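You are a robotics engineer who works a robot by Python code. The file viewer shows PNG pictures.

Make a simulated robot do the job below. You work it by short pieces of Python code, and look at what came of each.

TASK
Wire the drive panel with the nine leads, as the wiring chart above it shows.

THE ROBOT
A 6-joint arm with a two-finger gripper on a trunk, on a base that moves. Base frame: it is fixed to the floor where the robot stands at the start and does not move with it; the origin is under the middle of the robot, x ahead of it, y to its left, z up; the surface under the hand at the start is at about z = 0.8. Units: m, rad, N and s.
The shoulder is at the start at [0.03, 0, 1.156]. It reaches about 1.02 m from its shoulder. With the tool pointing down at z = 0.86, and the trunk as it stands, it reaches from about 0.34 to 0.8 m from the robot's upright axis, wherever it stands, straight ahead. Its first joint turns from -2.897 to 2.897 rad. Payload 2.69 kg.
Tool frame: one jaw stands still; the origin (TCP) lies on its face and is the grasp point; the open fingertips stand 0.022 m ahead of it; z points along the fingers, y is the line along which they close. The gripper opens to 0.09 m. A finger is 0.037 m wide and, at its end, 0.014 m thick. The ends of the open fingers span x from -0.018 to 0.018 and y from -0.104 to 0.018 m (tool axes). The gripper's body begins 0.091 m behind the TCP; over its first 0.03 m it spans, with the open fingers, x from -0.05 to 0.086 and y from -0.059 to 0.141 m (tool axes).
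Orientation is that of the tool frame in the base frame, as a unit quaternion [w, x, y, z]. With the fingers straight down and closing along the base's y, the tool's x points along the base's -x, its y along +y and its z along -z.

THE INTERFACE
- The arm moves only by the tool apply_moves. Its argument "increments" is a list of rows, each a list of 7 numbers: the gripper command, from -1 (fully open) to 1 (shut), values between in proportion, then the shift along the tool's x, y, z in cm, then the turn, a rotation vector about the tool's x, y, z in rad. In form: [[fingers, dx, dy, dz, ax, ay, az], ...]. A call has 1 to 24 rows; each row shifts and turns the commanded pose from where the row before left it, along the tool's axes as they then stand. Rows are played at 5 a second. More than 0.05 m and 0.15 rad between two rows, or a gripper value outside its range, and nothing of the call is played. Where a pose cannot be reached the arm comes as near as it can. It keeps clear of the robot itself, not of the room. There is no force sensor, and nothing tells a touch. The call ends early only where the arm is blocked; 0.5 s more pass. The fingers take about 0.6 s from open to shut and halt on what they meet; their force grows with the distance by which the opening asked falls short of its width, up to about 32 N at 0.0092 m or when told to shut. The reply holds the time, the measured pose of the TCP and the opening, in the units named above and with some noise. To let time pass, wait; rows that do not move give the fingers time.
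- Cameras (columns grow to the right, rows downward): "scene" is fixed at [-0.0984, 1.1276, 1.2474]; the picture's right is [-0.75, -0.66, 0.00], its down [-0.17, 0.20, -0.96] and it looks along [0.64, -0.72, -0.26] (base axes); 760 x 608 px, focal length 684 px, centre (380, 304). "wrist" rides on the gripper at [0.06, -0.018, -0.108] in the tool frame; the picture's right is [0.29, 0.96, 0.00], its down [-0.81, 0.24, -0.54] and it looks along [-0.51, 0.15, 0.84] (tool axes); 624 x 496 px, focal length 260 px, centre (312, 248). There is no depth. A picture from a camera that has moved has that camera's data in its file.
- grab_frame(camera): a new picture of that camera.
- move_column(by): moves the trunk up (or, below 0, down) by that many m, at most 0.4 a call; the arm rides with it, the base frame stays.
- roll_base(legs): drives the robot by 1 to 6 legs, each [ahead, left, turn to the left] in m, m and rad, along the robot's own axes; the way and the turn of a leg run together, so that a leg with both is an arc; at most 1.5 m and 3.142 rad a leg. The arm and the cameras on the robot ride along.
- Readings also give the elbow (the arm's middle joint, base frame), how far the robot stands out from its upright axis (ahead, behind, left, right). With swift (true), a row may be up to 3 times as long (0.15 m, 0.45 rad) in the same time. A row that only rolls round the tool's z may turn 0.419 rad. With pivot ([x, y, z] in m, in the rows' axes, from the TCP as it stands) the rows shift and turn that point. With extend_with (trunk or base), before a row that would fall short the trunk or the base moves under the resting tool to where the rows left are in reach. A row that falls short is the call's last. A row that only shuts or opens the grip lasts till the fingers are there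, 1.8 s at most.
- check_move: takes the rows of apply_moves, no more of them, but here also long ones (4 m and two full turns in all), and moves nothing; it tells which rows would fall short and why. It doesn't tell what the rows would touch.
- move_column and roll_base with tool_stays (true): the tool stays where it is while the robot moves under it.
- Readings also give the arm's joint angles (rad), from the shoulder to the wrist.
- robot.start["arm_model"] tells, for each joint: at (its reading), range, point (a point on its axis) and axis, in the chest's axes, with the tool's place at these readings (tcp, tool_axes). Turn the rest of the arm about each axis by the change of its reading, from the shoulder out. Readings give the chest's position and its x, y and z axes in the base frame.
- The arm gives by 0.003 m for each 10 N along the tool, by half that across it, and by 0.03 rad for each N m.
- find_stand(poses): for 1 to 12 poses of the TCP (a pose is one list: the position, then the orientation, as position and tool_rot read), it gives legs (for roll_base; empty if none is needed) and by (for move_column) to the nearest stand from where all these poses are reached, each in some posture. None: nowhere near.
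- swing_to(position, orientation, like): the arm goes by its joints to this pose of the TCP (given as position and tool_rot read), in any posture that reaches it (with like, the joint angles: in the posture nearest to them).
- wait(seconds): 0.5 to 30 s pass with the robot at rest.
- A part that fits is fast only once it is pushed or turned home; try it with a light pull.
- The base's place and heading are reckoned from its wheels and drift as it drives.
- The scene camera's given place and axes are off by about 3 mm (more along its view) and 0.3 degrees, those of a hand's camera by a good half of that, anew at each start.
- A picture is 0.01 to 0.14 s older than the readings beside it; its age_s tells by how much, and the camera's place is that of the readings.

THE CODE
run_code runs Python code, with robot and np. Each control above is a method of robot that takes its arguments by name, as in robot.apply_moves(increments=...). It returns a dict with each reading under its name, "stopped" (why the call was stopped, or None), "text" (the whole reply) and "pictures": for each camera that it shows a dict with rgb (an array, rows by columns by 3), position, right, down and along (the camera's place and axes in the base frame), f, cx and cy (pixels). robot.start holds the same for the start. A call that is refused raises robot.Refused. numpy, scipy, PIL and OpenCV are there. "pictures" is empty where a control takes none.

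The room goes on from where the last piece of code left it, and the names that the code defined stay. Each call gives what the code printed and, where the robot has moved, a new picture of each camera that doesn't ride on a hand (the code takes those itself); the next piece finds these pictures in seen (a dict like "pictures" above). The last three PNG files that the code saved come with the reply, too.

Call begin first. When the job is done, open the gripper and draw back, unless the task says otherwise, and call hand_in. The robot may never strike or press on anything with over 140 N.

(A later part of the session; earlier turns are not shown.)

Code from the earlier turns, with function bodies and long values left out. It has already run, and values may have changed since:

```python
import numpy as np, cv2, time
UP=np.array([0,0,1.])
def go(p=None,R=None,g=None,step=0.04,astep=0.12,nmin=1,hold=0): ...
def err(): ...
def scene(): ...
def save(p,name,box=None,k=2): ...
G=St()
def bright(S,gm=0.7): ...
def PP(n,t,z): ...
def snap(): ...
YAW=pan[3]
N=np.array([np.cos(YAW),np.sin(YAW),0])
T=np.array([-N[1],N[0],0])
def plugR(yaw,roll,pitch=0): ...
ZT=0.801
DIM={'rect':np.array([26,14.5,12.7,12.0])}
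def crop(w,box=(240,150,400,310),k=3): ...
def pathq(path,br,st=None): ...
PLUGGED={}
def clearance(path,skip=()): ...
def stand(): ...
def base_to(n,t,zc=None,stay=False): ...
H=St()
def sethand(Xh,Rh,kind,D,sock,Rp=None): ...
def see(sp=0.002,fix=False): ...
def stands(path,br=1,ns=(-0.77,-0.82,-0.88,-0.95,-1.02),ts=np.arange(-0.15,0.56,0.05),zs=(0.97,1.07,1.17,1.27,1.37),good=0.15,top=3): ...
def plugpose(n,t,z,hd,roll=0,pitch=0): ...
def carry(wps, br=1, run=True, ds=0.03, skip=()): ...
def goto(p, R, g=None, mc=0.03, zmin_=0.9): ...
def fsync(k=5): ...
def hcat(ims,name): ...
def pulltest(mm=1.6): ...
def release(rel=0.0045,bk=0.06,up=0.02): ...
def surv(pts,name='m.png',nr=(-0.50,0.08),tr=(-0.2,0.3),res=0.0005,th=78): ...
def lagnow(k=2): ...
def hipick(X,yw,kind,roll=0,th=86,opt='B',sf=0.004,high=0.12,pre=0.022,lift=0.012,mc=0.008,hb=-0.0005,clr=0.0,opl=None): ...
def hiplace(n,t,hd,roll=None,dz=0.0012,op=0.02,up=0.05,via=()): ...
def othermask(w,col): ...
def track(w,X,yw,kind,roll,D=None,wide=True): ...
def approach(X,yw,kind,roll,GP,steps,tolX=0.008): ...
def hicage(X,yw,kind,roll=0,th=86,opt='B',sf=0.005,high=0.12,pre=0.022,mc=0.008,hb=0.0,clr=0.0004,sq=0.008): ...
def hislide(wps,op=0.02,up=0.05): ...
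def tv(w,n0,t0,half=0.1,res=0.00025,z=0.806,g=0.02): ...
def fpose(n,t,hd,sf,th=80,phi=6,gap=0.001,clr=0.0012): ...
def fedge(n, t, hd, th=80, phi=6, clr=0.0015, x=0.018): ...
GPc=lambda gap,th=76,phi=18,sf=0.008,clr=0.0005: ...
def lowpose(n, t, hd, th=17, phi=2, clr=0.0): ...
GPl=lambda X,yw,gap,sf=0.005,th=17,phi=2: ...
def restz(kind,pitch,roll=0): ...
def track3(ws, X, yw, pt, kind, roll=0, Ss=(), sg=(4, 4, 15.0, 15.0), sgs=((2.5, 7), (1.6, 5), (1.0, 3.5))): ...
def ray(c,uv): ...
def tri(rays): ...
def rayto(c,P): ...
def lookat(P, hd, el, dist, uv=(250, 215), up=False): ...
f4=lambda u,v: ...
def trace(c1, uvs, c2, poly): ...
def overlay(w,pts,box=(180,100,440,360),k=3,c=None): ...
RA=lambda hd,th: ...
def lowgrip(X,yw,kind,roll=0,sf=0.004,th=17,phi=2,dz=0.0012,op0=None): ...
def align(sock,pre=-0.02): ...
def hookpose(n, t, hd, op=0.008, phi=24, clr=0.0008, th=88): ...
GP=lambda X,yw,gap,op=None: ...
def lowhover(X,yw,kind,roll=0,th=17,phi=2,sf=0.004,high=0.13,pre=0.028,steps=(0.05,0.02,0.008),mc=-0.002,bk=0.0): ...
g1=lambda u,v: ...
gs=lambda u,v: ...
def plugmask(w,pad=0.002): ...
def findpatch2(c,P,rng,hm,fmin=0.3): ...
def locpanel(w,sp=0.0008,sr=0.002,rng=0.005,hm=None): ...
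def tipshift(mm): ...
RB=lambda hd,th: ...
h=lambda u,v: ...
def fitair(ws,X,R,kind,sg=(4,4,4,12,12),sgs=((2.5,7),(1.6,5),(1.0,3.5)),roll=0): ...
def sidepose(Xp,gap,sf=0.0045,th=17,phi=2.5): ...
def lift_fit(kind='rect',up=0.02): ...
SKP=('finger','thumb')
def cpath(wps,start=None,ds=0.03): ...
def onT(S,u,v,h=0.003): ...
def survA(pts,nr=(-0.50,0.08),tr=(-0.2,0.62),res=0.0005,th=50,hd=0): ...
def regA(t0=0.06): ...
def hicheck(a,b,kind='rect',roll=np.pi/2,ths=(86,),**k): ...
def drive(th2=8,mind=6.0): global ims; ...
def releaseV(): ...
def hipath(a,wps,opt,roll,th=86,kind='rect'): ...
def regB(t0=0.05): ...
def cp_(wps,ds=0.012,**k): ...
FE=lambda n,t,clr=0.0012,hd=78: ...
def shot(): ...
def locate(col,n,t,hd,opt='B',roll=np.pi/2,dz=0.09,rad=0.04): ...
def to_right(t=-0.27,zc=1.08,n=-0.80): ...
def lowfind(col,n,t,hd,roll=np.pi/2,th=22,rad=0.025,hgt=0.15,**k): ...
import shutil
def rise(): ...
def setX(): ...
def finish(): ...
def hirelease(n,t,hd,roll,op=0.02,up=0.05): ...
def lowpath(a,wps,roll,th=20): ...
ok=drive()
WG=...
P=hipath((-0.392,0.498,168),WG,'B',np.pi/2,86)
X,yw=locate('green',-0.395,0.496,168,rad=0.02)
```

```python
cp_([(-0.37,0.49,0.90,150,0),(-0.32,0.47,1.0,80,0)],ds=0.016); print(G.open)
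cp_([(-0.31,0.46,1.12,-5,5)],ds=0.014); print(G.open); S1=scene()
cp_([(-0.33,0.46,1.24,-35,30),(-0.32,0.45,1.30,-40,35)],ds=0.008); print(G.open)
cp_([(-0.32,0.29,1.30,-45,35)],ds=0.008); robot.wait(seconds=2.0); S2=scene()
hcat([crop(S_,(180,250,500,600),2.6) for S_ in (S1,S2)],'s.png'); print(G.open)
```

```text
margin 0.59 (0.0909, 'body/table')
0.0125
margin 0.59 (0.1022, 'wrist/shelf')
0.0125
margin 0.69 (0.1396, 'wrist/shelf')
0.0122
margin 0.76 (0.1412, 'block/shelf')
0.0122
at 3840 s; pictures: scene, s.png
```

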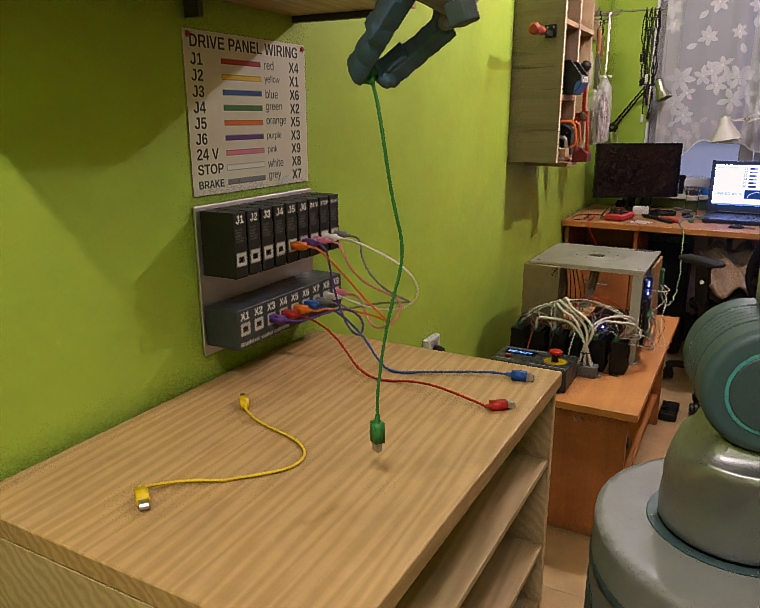

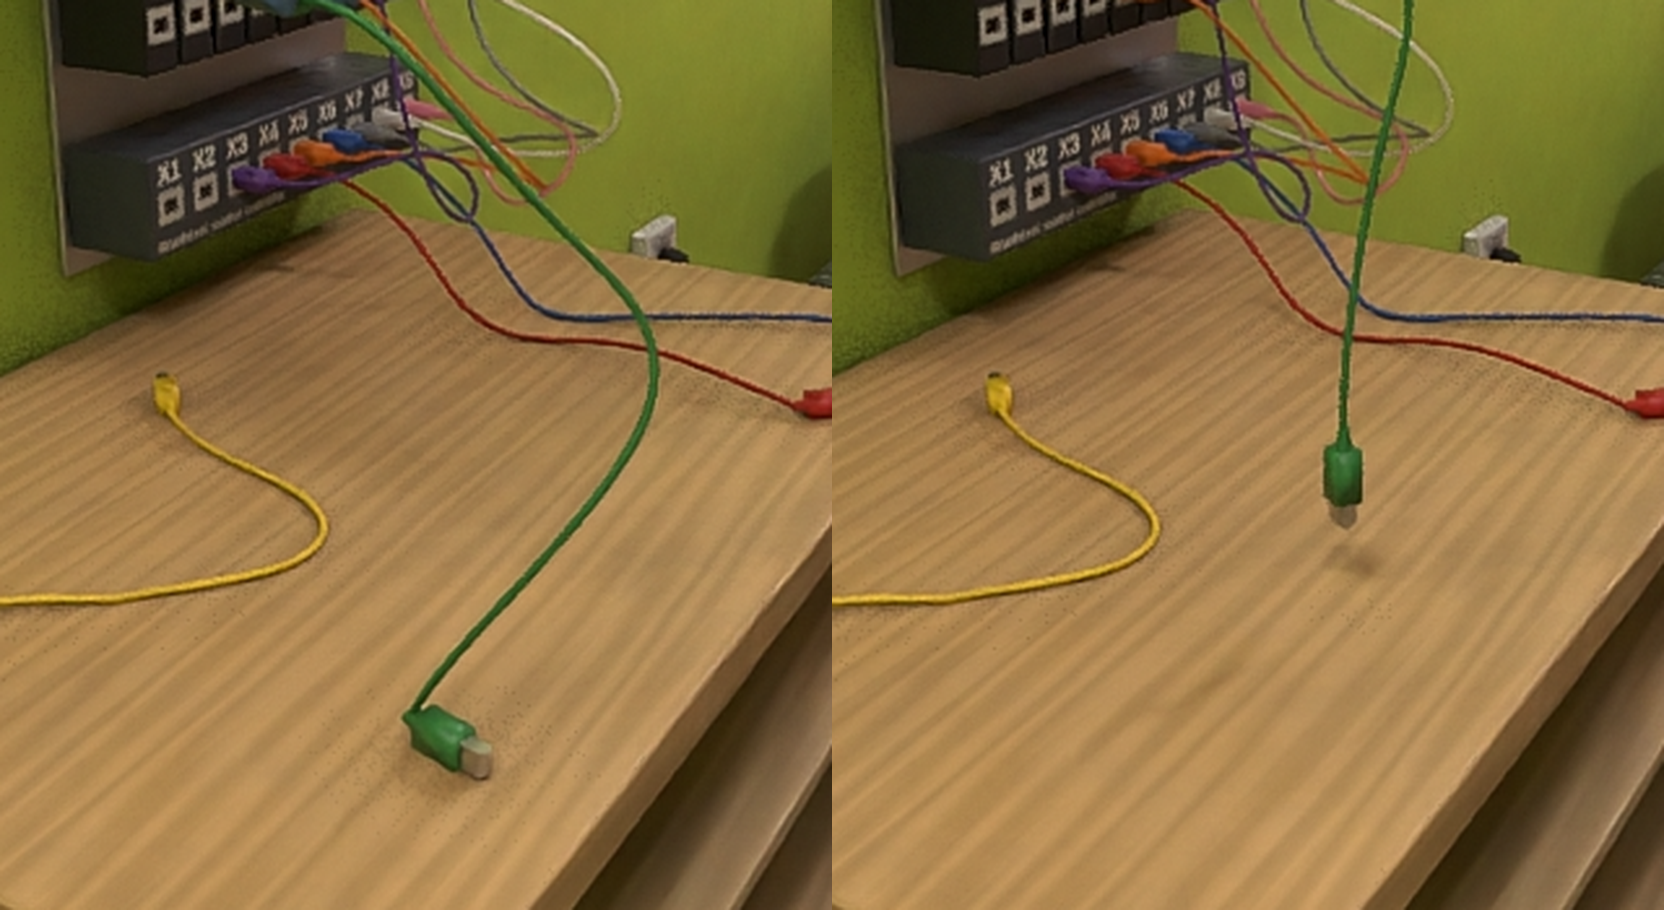

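```python
cp_([(-0.335,0.29,1.262,-45,35),(-0.33,0.23,1.245,-45,35),(-0.31,0.155,1.18,-45,25)],ds=0.007)
cp_([(-0.23,0.135,1.03,-30,0),(-0.15,0.13,0.87,-10,0)],ds=0.012); print(G.open)
XG1,yG1=hiplace(-0.135,0.128,-8)
S=scene(); save(S,'w.png',(280,340,520,520),4)
```

```text
margin 0.56 (0.0949, 'block/shelf')
margin 0.57 (0.0948, 'block/shelf')
0.0122
margin 0.84 (0.0878, 'wrist/J5')
placed [-0.1342  0.1272  0.8083] -5.4 0.22
at 3861 s; pictures: scene, s.png, w.png
```

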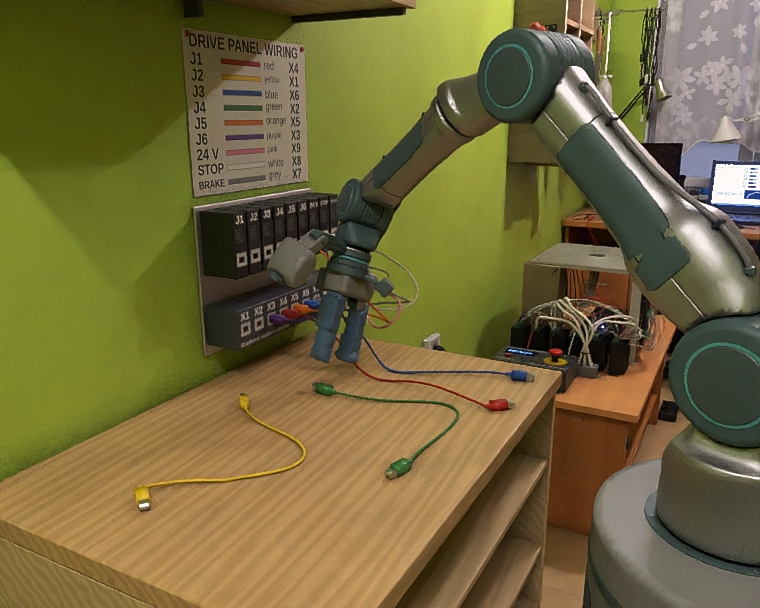

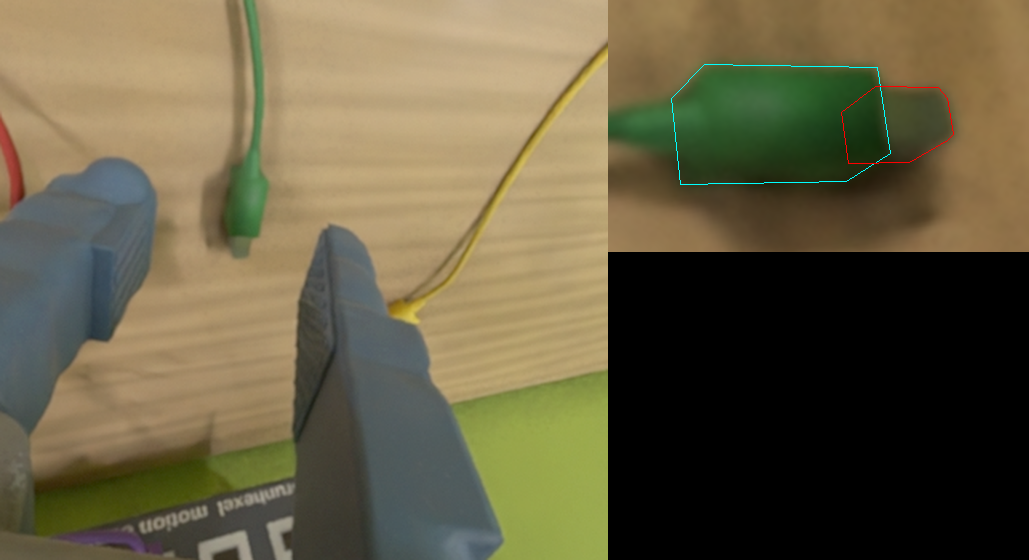

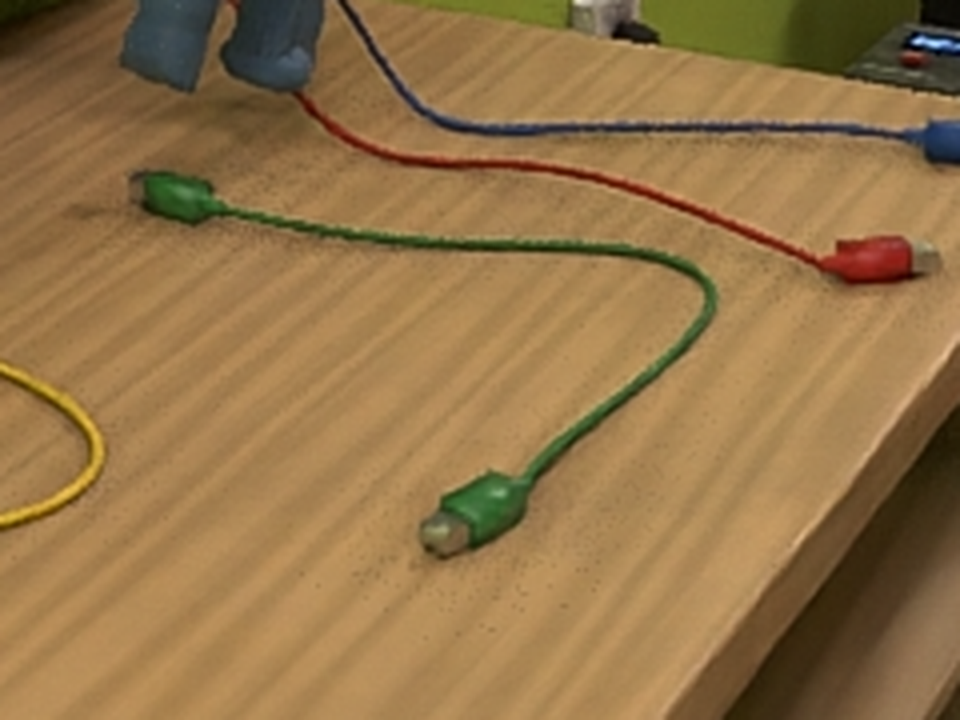

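```python
a=onT(S,393,472,0.007); b=onT(S,410,463,0.007); hd=np.degrees(np.arctan2(a[1]-b[1],a[0]-b[0])); print(a,b,hd)
go(G.cp+UP*0.06-N*0.03,step=0.03)
X,yw=locate('green',a[0],a[1],hd)
r=[track(H.wl,X,yw,'rect',ro) for ro in (np.pi/2,0)]; print([round(a[3],2) for a in r])
hipick(X,yw,'rect',np.pi/2,th=86,opt='B',high=0.07)
shutil.copy('w.png','m.png')
if G.open<0.013: XG2,yG2=hiplace(-0.103,0.188,-14,via=[(-0.33,0.30,0.835,65),(-0.22,0.25,0.835,15),(-0.125,0.195,0.83,-12)])
```

```text
[-0.3712  0.3154  0.808 ] [-0.38    0.2842  0.808 ] 74.28007029228205
located [-0.371   0.3102  0.8083] 77.7 0.35
[np.float64(0.35), np.float64(0.24)]
phi 14.7 margin 0.39 (0.0722, 'body/table')
0.05 [-0.3694  0.3105  0.8083] 78.0 0.33
0.022 [-0.3696  0.31    0.8083] 77.9 0.27
at [-0.4  1.4  1.8] [-0.9  1.8  2. ] phi 21.4 openings [0.0147, 0.0142, 0.0138, 0.0138]
at 3876 s; pictures: scene, f.png, w.png, m.png
```

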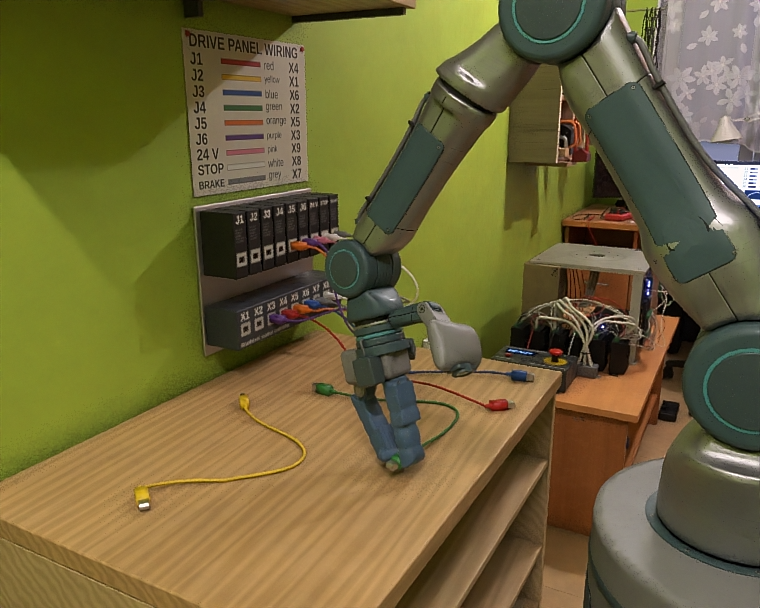

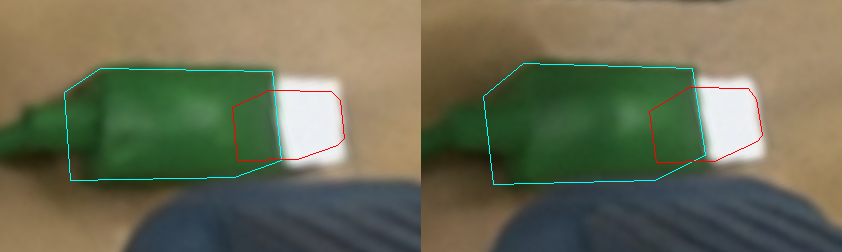

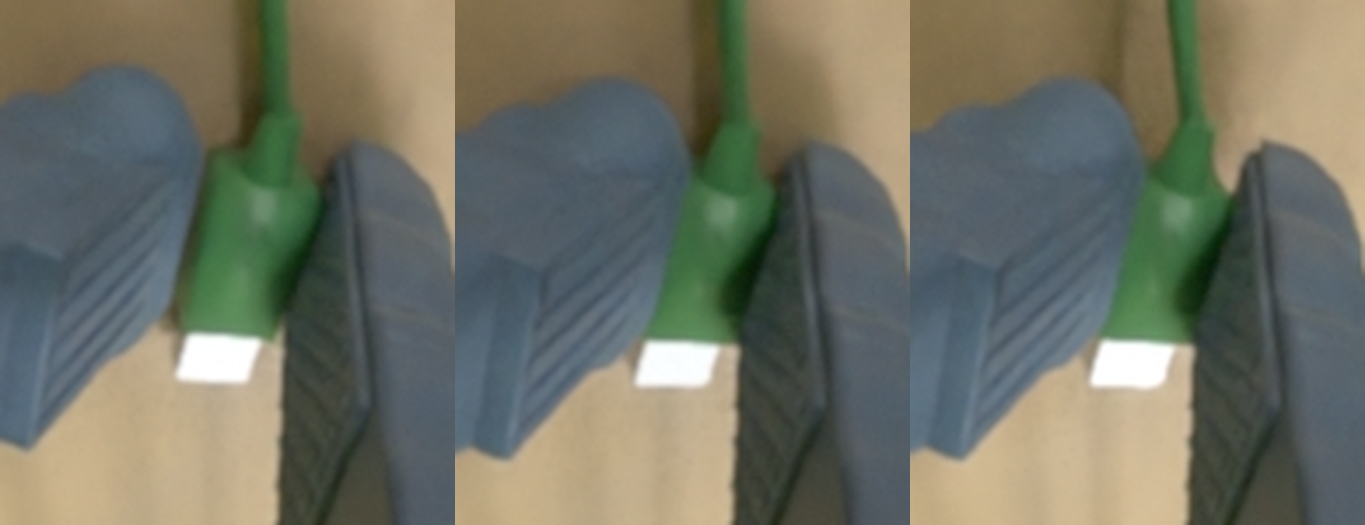

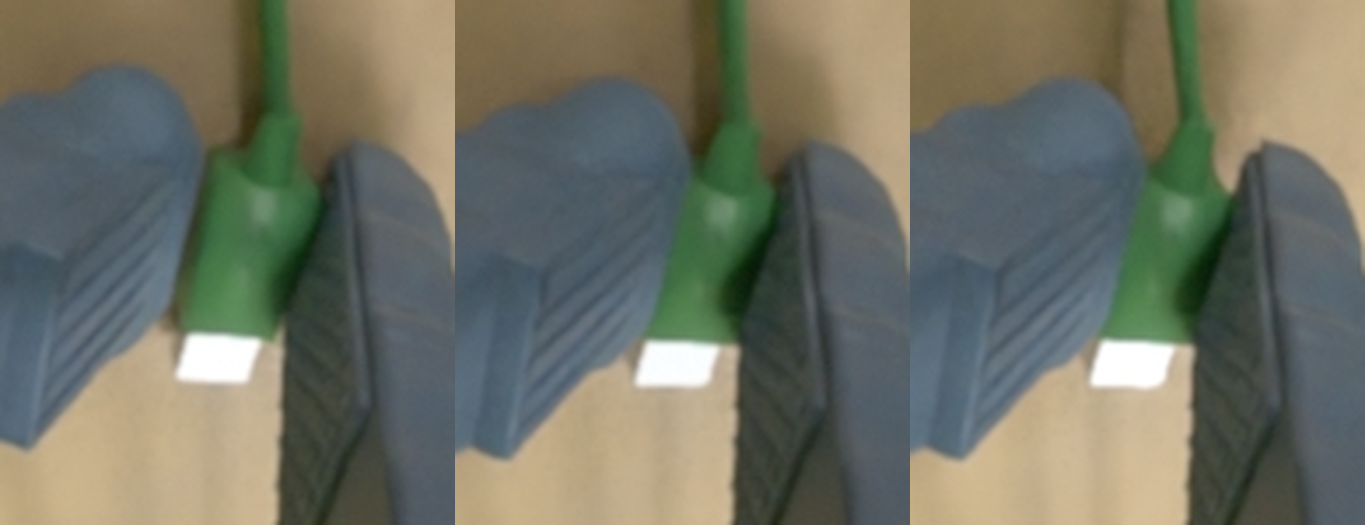

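```python
for w_ in [(-0.33,0.30,0.813,60,0),(-0.22,0.25,0.813,12,0),(-0.105,0.19,0.812,-14,0)]:
    cp_([w_],ds=0.008); print(G.open)
    if G.open<0.008: break
else:
    p,R=plugpose(-0.103,0.188,ZT+0.0085,-14,90); go(p,R,step=0.003); w=hirelease(-0.11,0.188,-14,0)
```

```text
margin 0.48 (0.0849, 'body/table')
0.0138
margin 0.55 (0.0849, 'body/table')
0.0138
margin 0.73 (0.0808, 'body/X3')
0.0138
at 3891 s; pictures: scene, s.png
```

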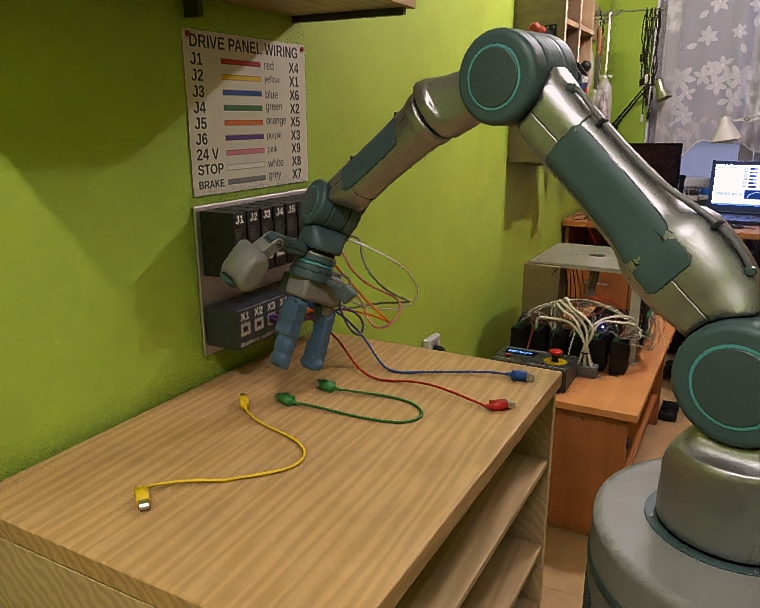

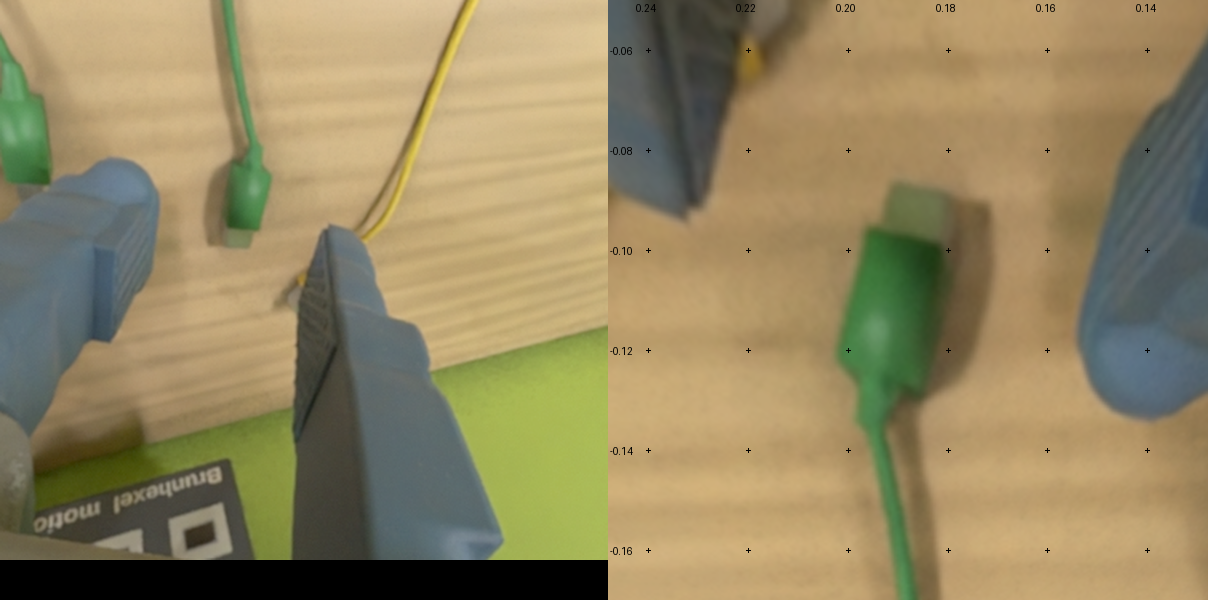

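```python
to_right(t=-0.24)
X_,y_=lowfind('green',-0.137,0.125,-5,bk=0.01)
```

```text
[-0.8005 -0.2383  1.0802] [-0.3164  0.0066  1.2017]
drift mm [-1.2 -4.3] mrad 0.8 [26, 29] [ 0.5  0.8  0.5 -1.3 -1.2  0.6 -0.5 -0.8 -0.3  0.1 -1.2 -0.3]
[-0.1305  0.1123  0.8083] -11.7 0.39
margin 0.83 (0.0104, 'block/table')
0.05 [-0.1314  0.1132  0.8083] -10.9 0.25
0.02 [-0.131   0.113   0.8083] -11.0 0.22
0.008 [-0.1311  0.1132  0.8083] -10.6 0.18
at 3916 s; pictures: scene, f.png, w.png
```

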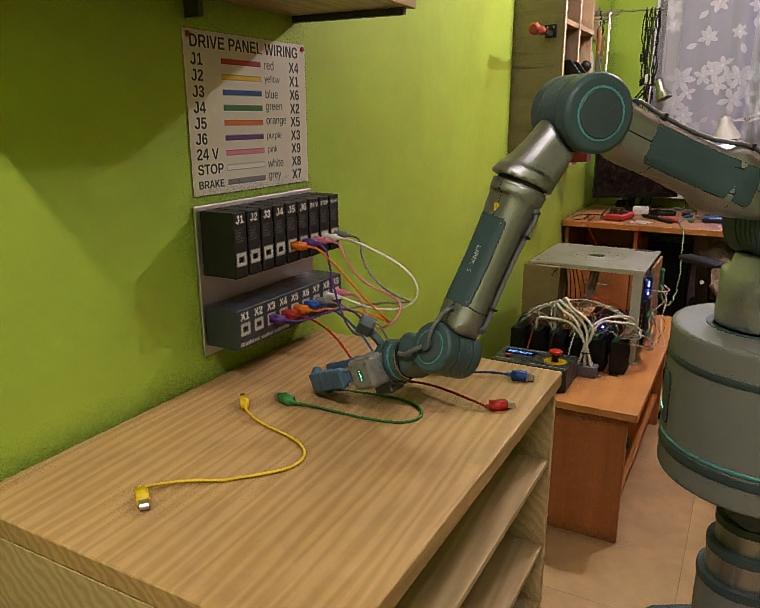

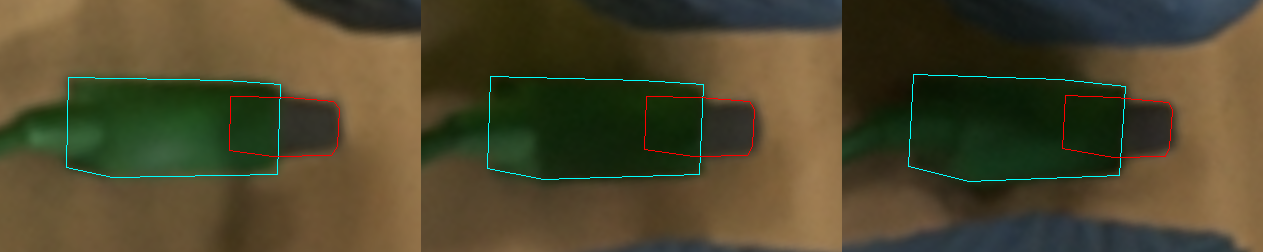

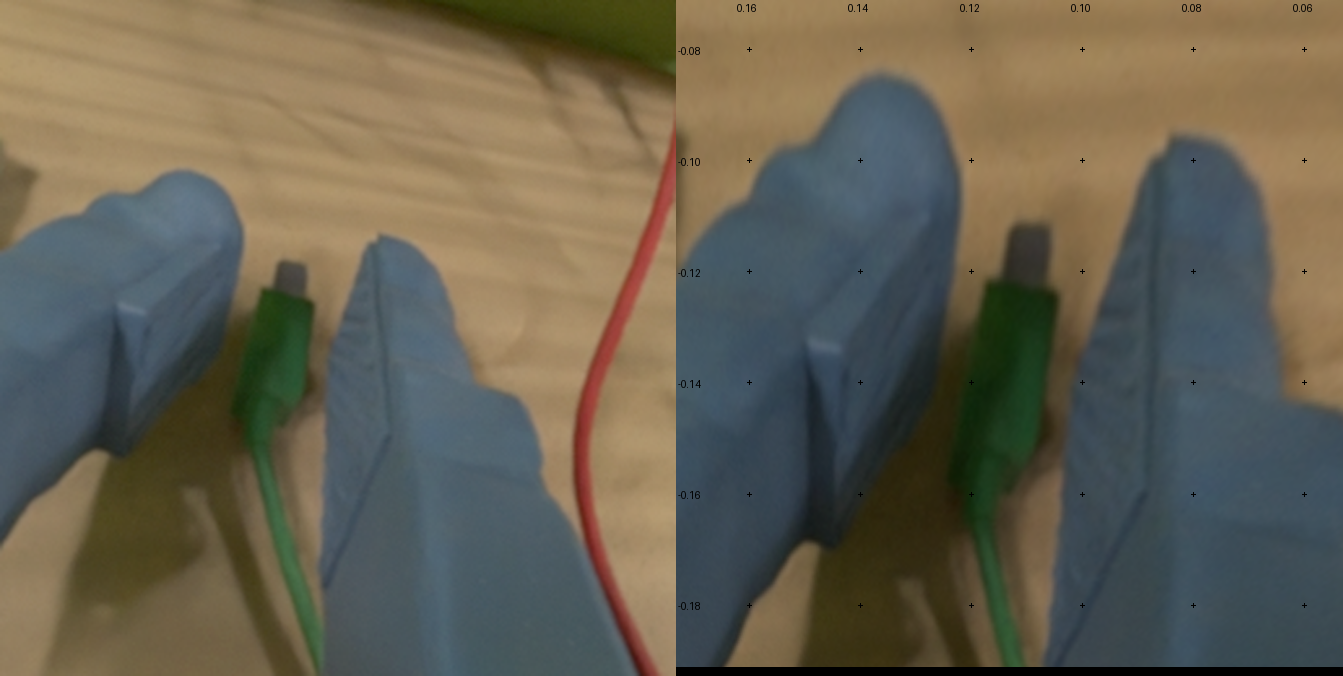

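```python
lowgrip(X_,y_,'rect',np.pi/2,sf=0.004,th=21,dz=0.0015)
lift_fit(); print((H.X0*1000).round(1))
```

```text
lag [ 0.2 -3.1 -1.3] at [-0.6  1.6 -1.2]
[0.0133, 0.0125, 0.0117]
open 0.0117 fit [ 1.29 -0.32  0.23  0.62 -2.71 -0.35] [-4.3 -6.9 27.6]
[-4.5 -6.  26.3]
at 3924 s; pictures: scene, f.png, w.png
```

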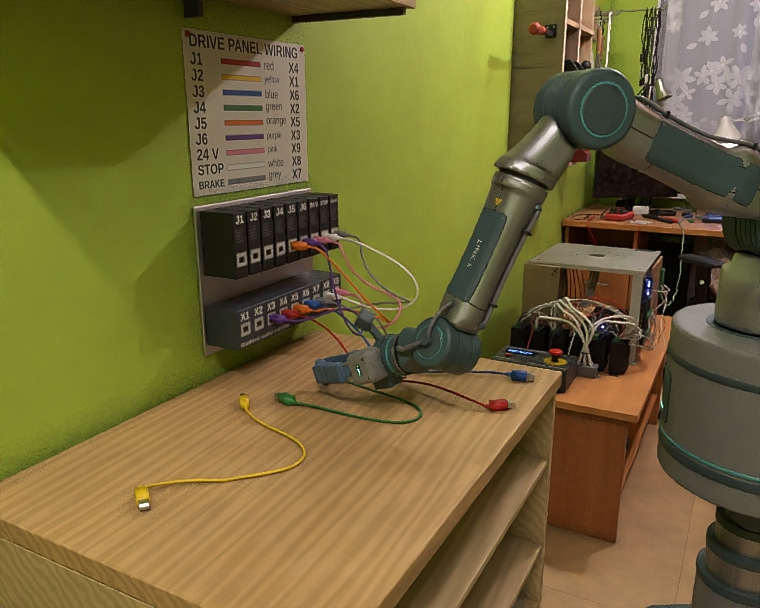

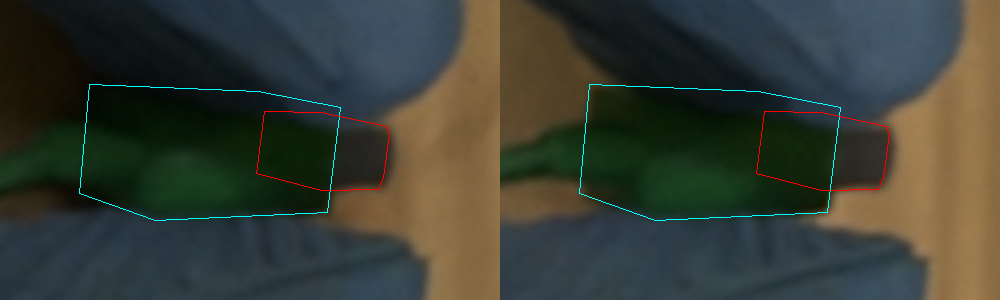

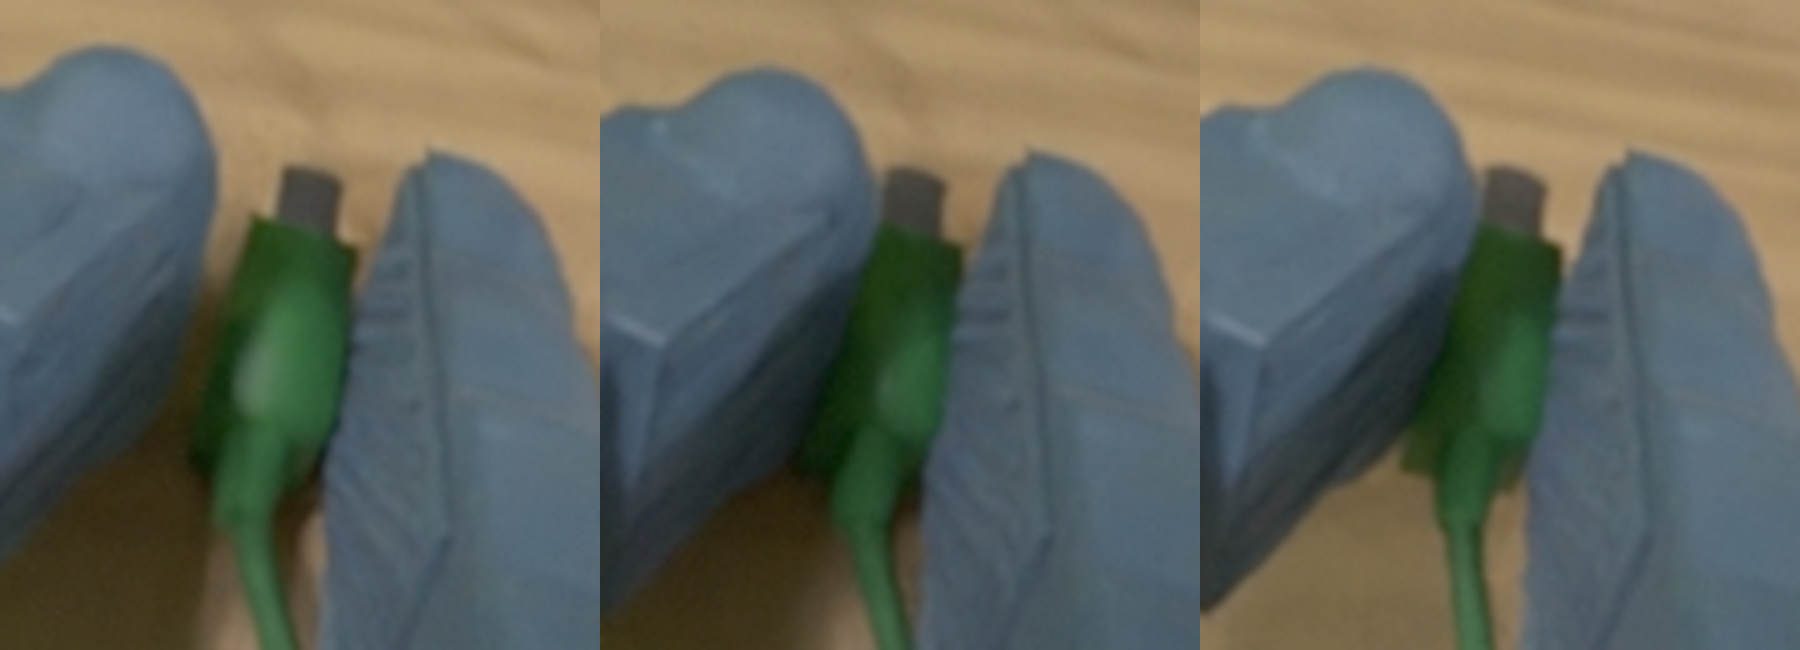

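```python
setX()
carry([(-0.125,0.125,0.87,-8,90,0),(-0.10,0.125,0.92,0,45,0),(-0.08,0.115,0.925,0,0,0)],skip=SKP+('block',),ds=0.012)
sethand(H.X,H.R,'rect',DIM['rect'],'X2',plugR(YAW,0)); H.Wd=0.0127
print(see(0.004,True)); align('X2')
```

```text
[-4.4 -6.2 27.8]
margin 0.66 (0.0438, 'body/table')
tip [-67.9   4.4  29.6] lag [-0.4 -2.1 -1.6] rot [-2. -4.  8.] k 14 rms 0.07 open 0.0117
tip [-20.    0.7   0.4] lag [-0.9 -2.1 -1.3] rot [-2. -2.  5.] k 9 rms 0.08 open 0.0117
3 tip [-8.  -0.4 -0.1] lag [-0.9 -2.8 -1.4] rot [-3. -1.  6.] k 7 rms 0.08 open 0.0117
2 tip [-3.8 -0.   0.3] lag [-1.3 -2.1 -1.8] rot [-3. -1.  6.] k 7 rms 0.09 open 0.0117
at 3935 s; pictures: scene, w.png
```

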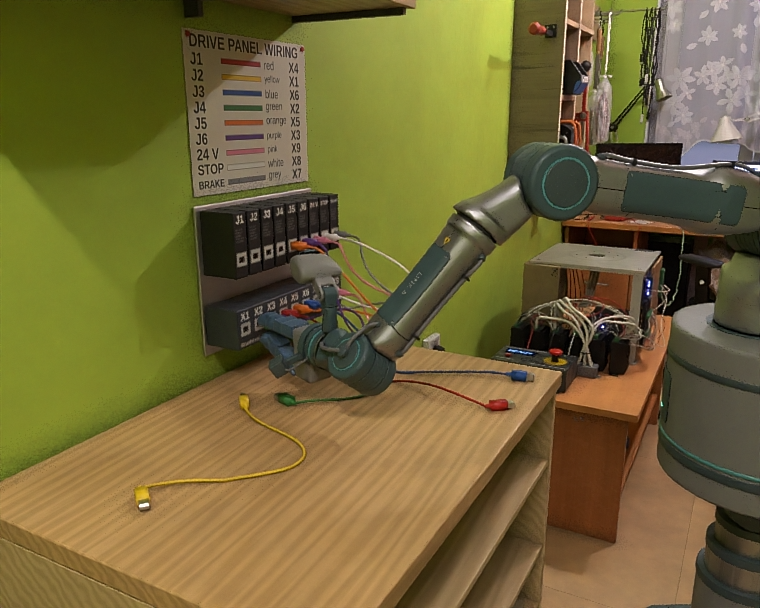

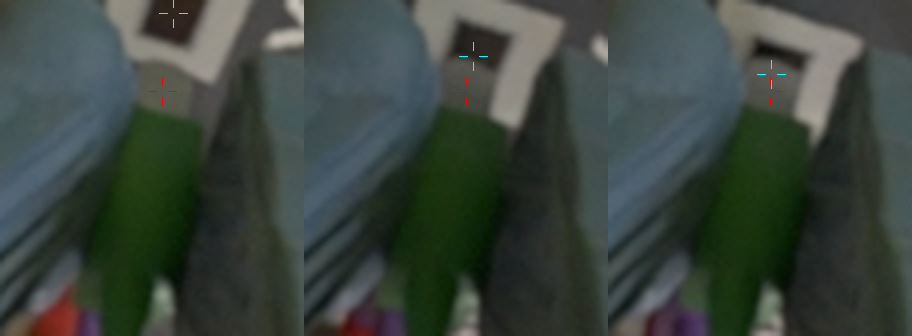

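```python
finish()
```

```text
tip [-2.1  0.   0.5] lag [-1.6 -2.1 -1.6] rot [-3. -0.  6.] k 7 rms 0.10 open 0.0117 dlag [-0.3  0.   0.2] corner -12.0
tip [ 0.4 -0.1  0.8] lag [-1.1 -2.3 -1.4] rot [-3. -1.  7.] k 7 rms 0.14 open 0.0117 dlag [ 0.2 -0.2  0.4] corner -9.5
tip [1.6 0.  0.8] lag [-1.9 -2.1 -1.3] rot [-3. -1.  5.] k 7 rms 0.15 open 0.0117 dlag [-0.6  0.1  0.5] corner -8.2
tip [3.1 0.3 0.8] lag [-2.3 -1.7 -1.2] rot [-2.  2.  2.] k 7 rms 0.17 open 0.0117 dlag [-1.   0.4  0.6] corner -6.6
tip [5.3 0.2 0.8] lag [-2.1 -1.9 -1.2] rot [-4.  1.  3.] k 8 rms 0.16 open 0.0117 dlag [-0.8  0.3  0.6] corner -4.5
tip [6.3 0.1 0.8] lag [-3.1 -1.8 -1.2] rot [-3.  2.  1.] k 8 rms 0.14 open 0.0117 dlag [-1.8  0.3  0.6] corner -3.5
tip [7.1 0.3 0.7] lag [-4.3 -1.6 -1.3] rot [-3.  3.  0.] k 8 rms 0.12 open 0.0117 dlag [-2.9  0.5  0.5] corner -2.6
tip [9.9 0.4 1.1] lag [-3.5 -1.5 -0.9] rot [-3.  2. -2.] k 8 rms 0.06 open 0.0117 dlag [-2.2  0.7  0.9] corner 0.2
before closing tip [10.4 -0.4  1.3] lag [-0.9 -3.1 -1.8] rot [-4. -1.  6.] k 10 rms 0.10 open 0.0165
closed 0.012 0.0119 tip [10.6  0.4  0.6] lag [-0.7 -2.4 -2.3] rot [-4.  4.  6.] k 10 rms 0.15 open 0.0119 corner -3.0
tip [10.6  0.4  0.6] lag [-2.2 -2.4 -2.3] rot [-4.  6.  6.] k 10 rms 0.14 open 0.0115 dlag [-1.5  0.   0.1] corner -3.0
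tip [10.6  0.4  0.6] lag [-3.6 -2.4 -2.1] rot [-4.  9.  7.] k 11 rms 0.13 open 0.0115 dlag [-2.9 -0.   0.2] corner -3.0
tip [10.8  0.4  0.6] lag [-4.9 -2.3 -2.1] rot [-4. 10.  4.] k 10 rms 0.13 open 0.0115 dlag [-4.3  0.1  0.3] corner -2.7
tip [12.3  0.4  0.6] lag [-4.9 -2.3 -2.2] rot [-5. 10.  4.] k 10 rms 0.09 open 0.0115 dlag [-4.2  0.1  0.2] corner -1.2
tip [13.   0.4  0.6] lag [-5.7 -2.3 -2.2] rot [-5.  9.  4.] k 11 rms 0.11 open 0.0115 dlag [-5.1  0.1  0.1] corner -0.5
tip [12.9  0.4  0.5] lag [-7.3 -2.3 -2.3] rot [-5. 10.  4.] k 10 rms 0.10 open 0.0115 dlag [-6.6  0.1  0.1] corner -0.6
tip [12.9  0.4  0.2] lag [-8.8 -2.2 -2.5] rot [-5. 11.  2.] k 8 rms 0.11 open 0.0115 dlag [-8.1  0.2 -0.1] corner -0.6
True
home 12.9, unloaded 13.0, pulled 13.2 dlag [ 1.9 -0.1 -0.3]
again home 13.0
-0.32006154488099625
{'X8': 'white', 'J8': 'white', 'X7': 'grey', 'J9': 'grey', 'X9': 'pink', 'J7': 'pink', 'X6': 'blue', 'X5': 'orange', 'X4': 'red', 'X3': 'purple', 'J6': 'purple', 'J5': 'orange', 'X2': 'green'} [-0.0661  0.1757  0.9145]
at 3958 s; pictures: scene, f.png, w.png
```

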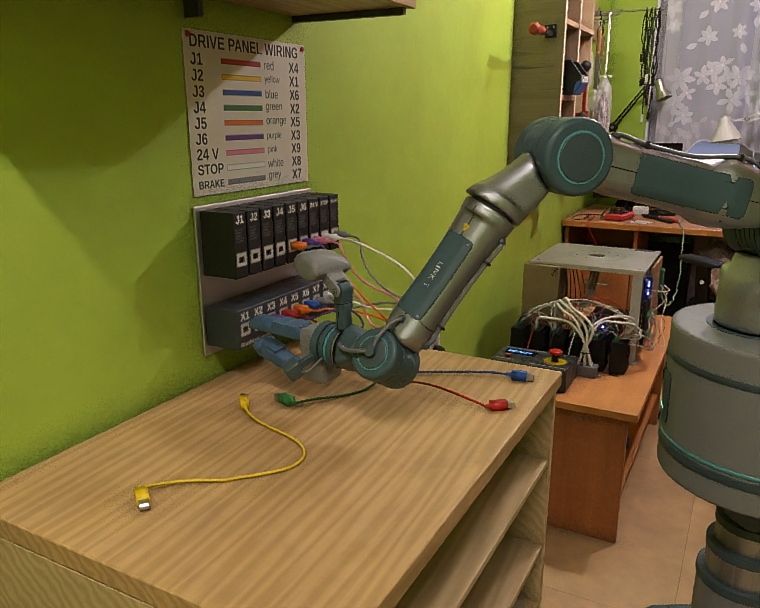

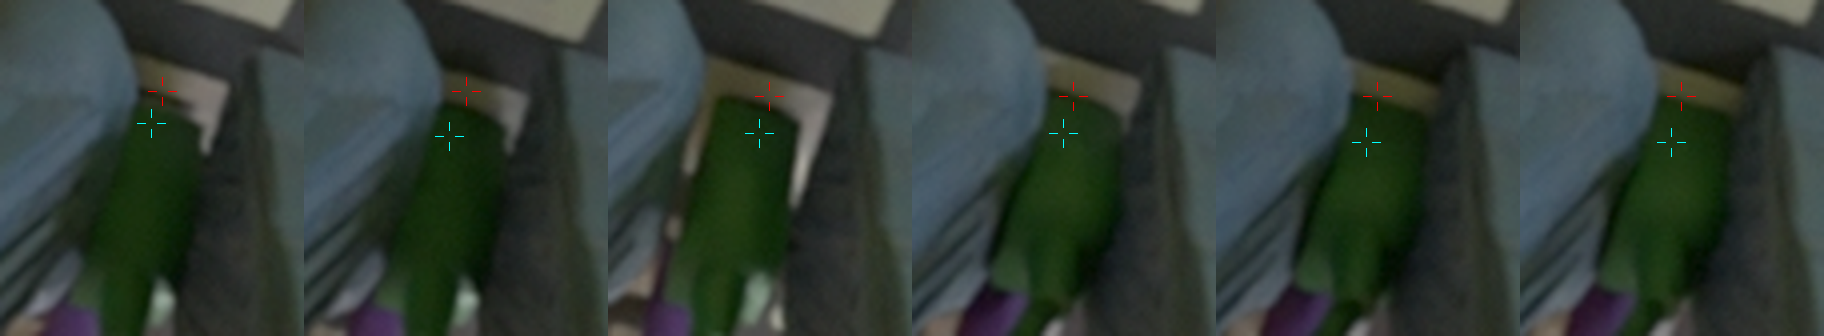

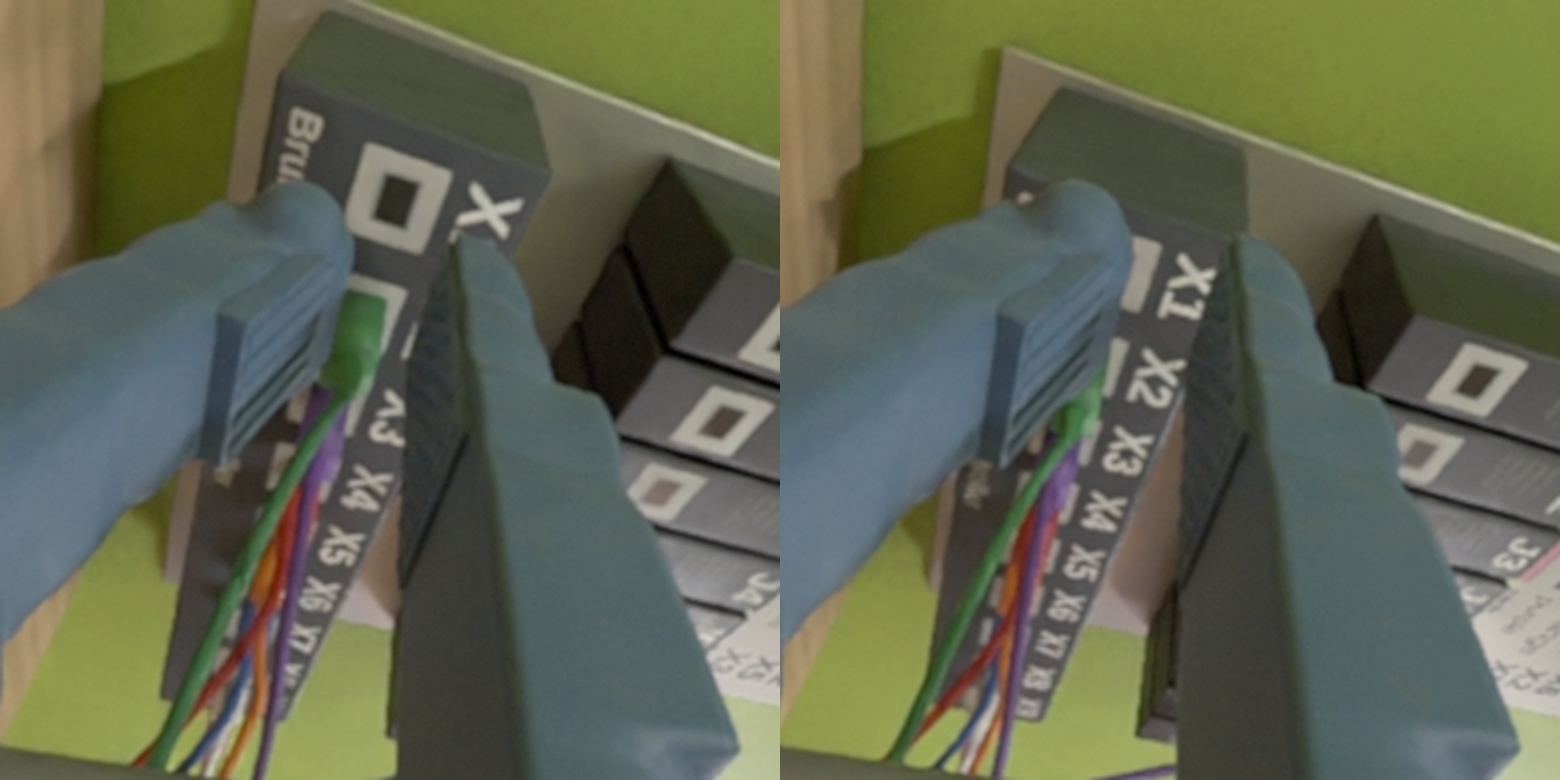

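```python
rise()
X_,y_=lowfind('green',-0.099,0.188,-12,roll=0,th=21,bk=0.01)
```

```text
resync [-0.5 -2.5  0.5] [-0.2  1.7 -3.1]
[-0.1017  0.1877  0.8074] -15.5 0.18
margin 0.84 (0.0085, 'block/table')
0.05 [-0.1024  0.1877  0.8074] -15.7 0.26
0.02 [-0.1009  0.1885  0.8074] -15.2 0.24
0.008 [-0.1022  0.1888  0.8074] -15.3 0.24
at 3970 s; pictures: scene, f.png, w.png
```

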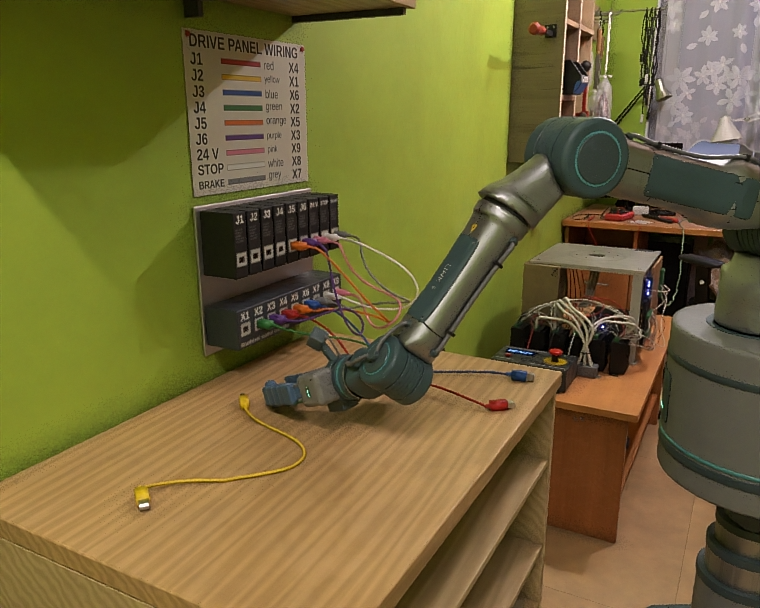

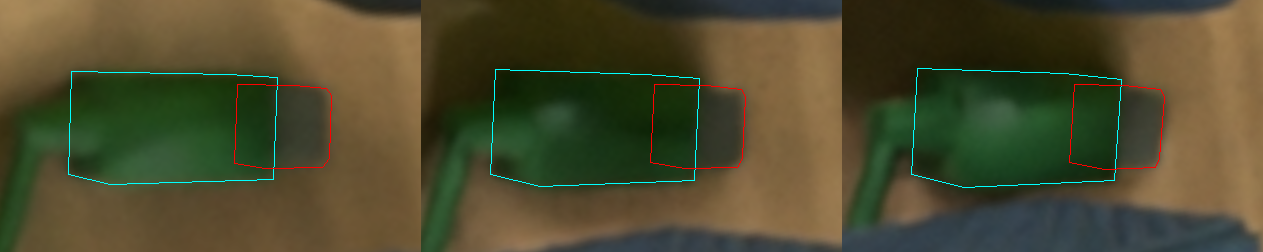

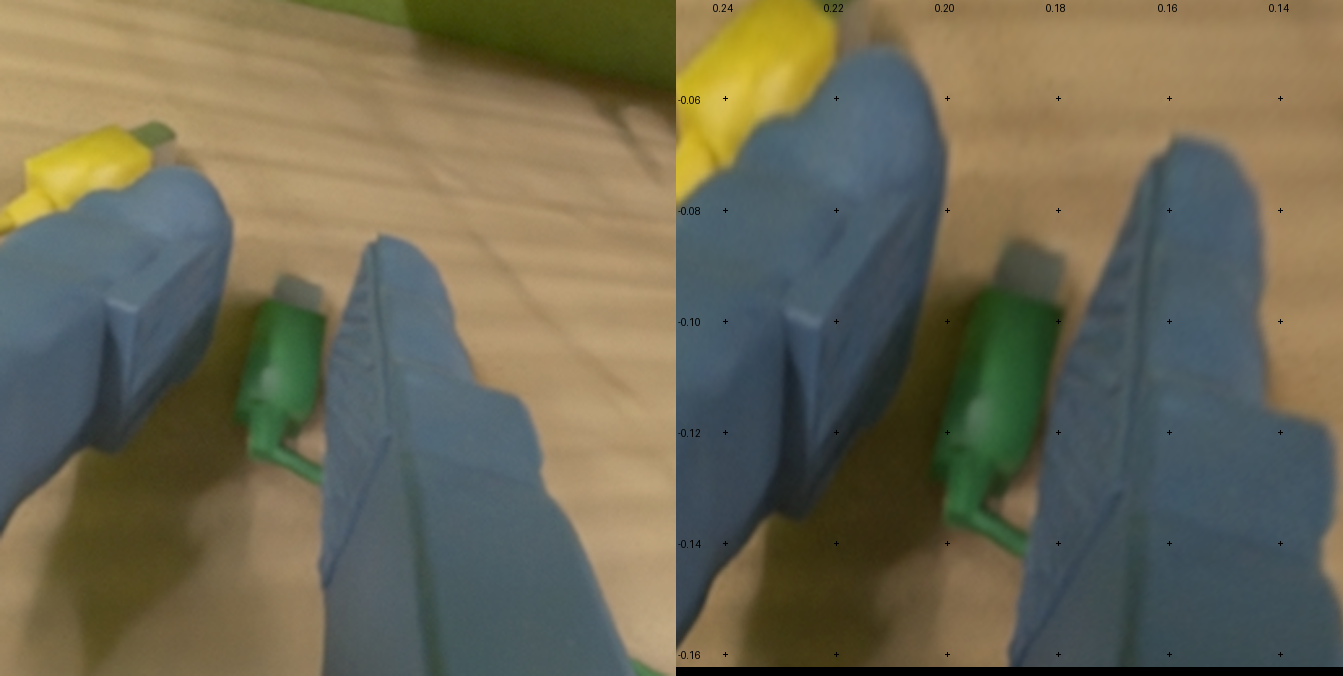

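```python
lowgrip(X_,y_,'rect',0,sf=0.0035,th=21,dz=0.0015)
lift_fit(); print((H.X0*1000).round(1))
```

```text
lag [-0.1  2.  -1.5] at [-1.  -0.2 -0.1]
[0.0152, 0.0144, 0.0135]
open 0.0135 fit [-0.35 -0.14  0.75  1.11 -1.69 -0.82] [-5.8 -7.4 26.5]
[-4.9 -7.  26.5]
at 3979 s; pictures: scene, f.png, w.png
```

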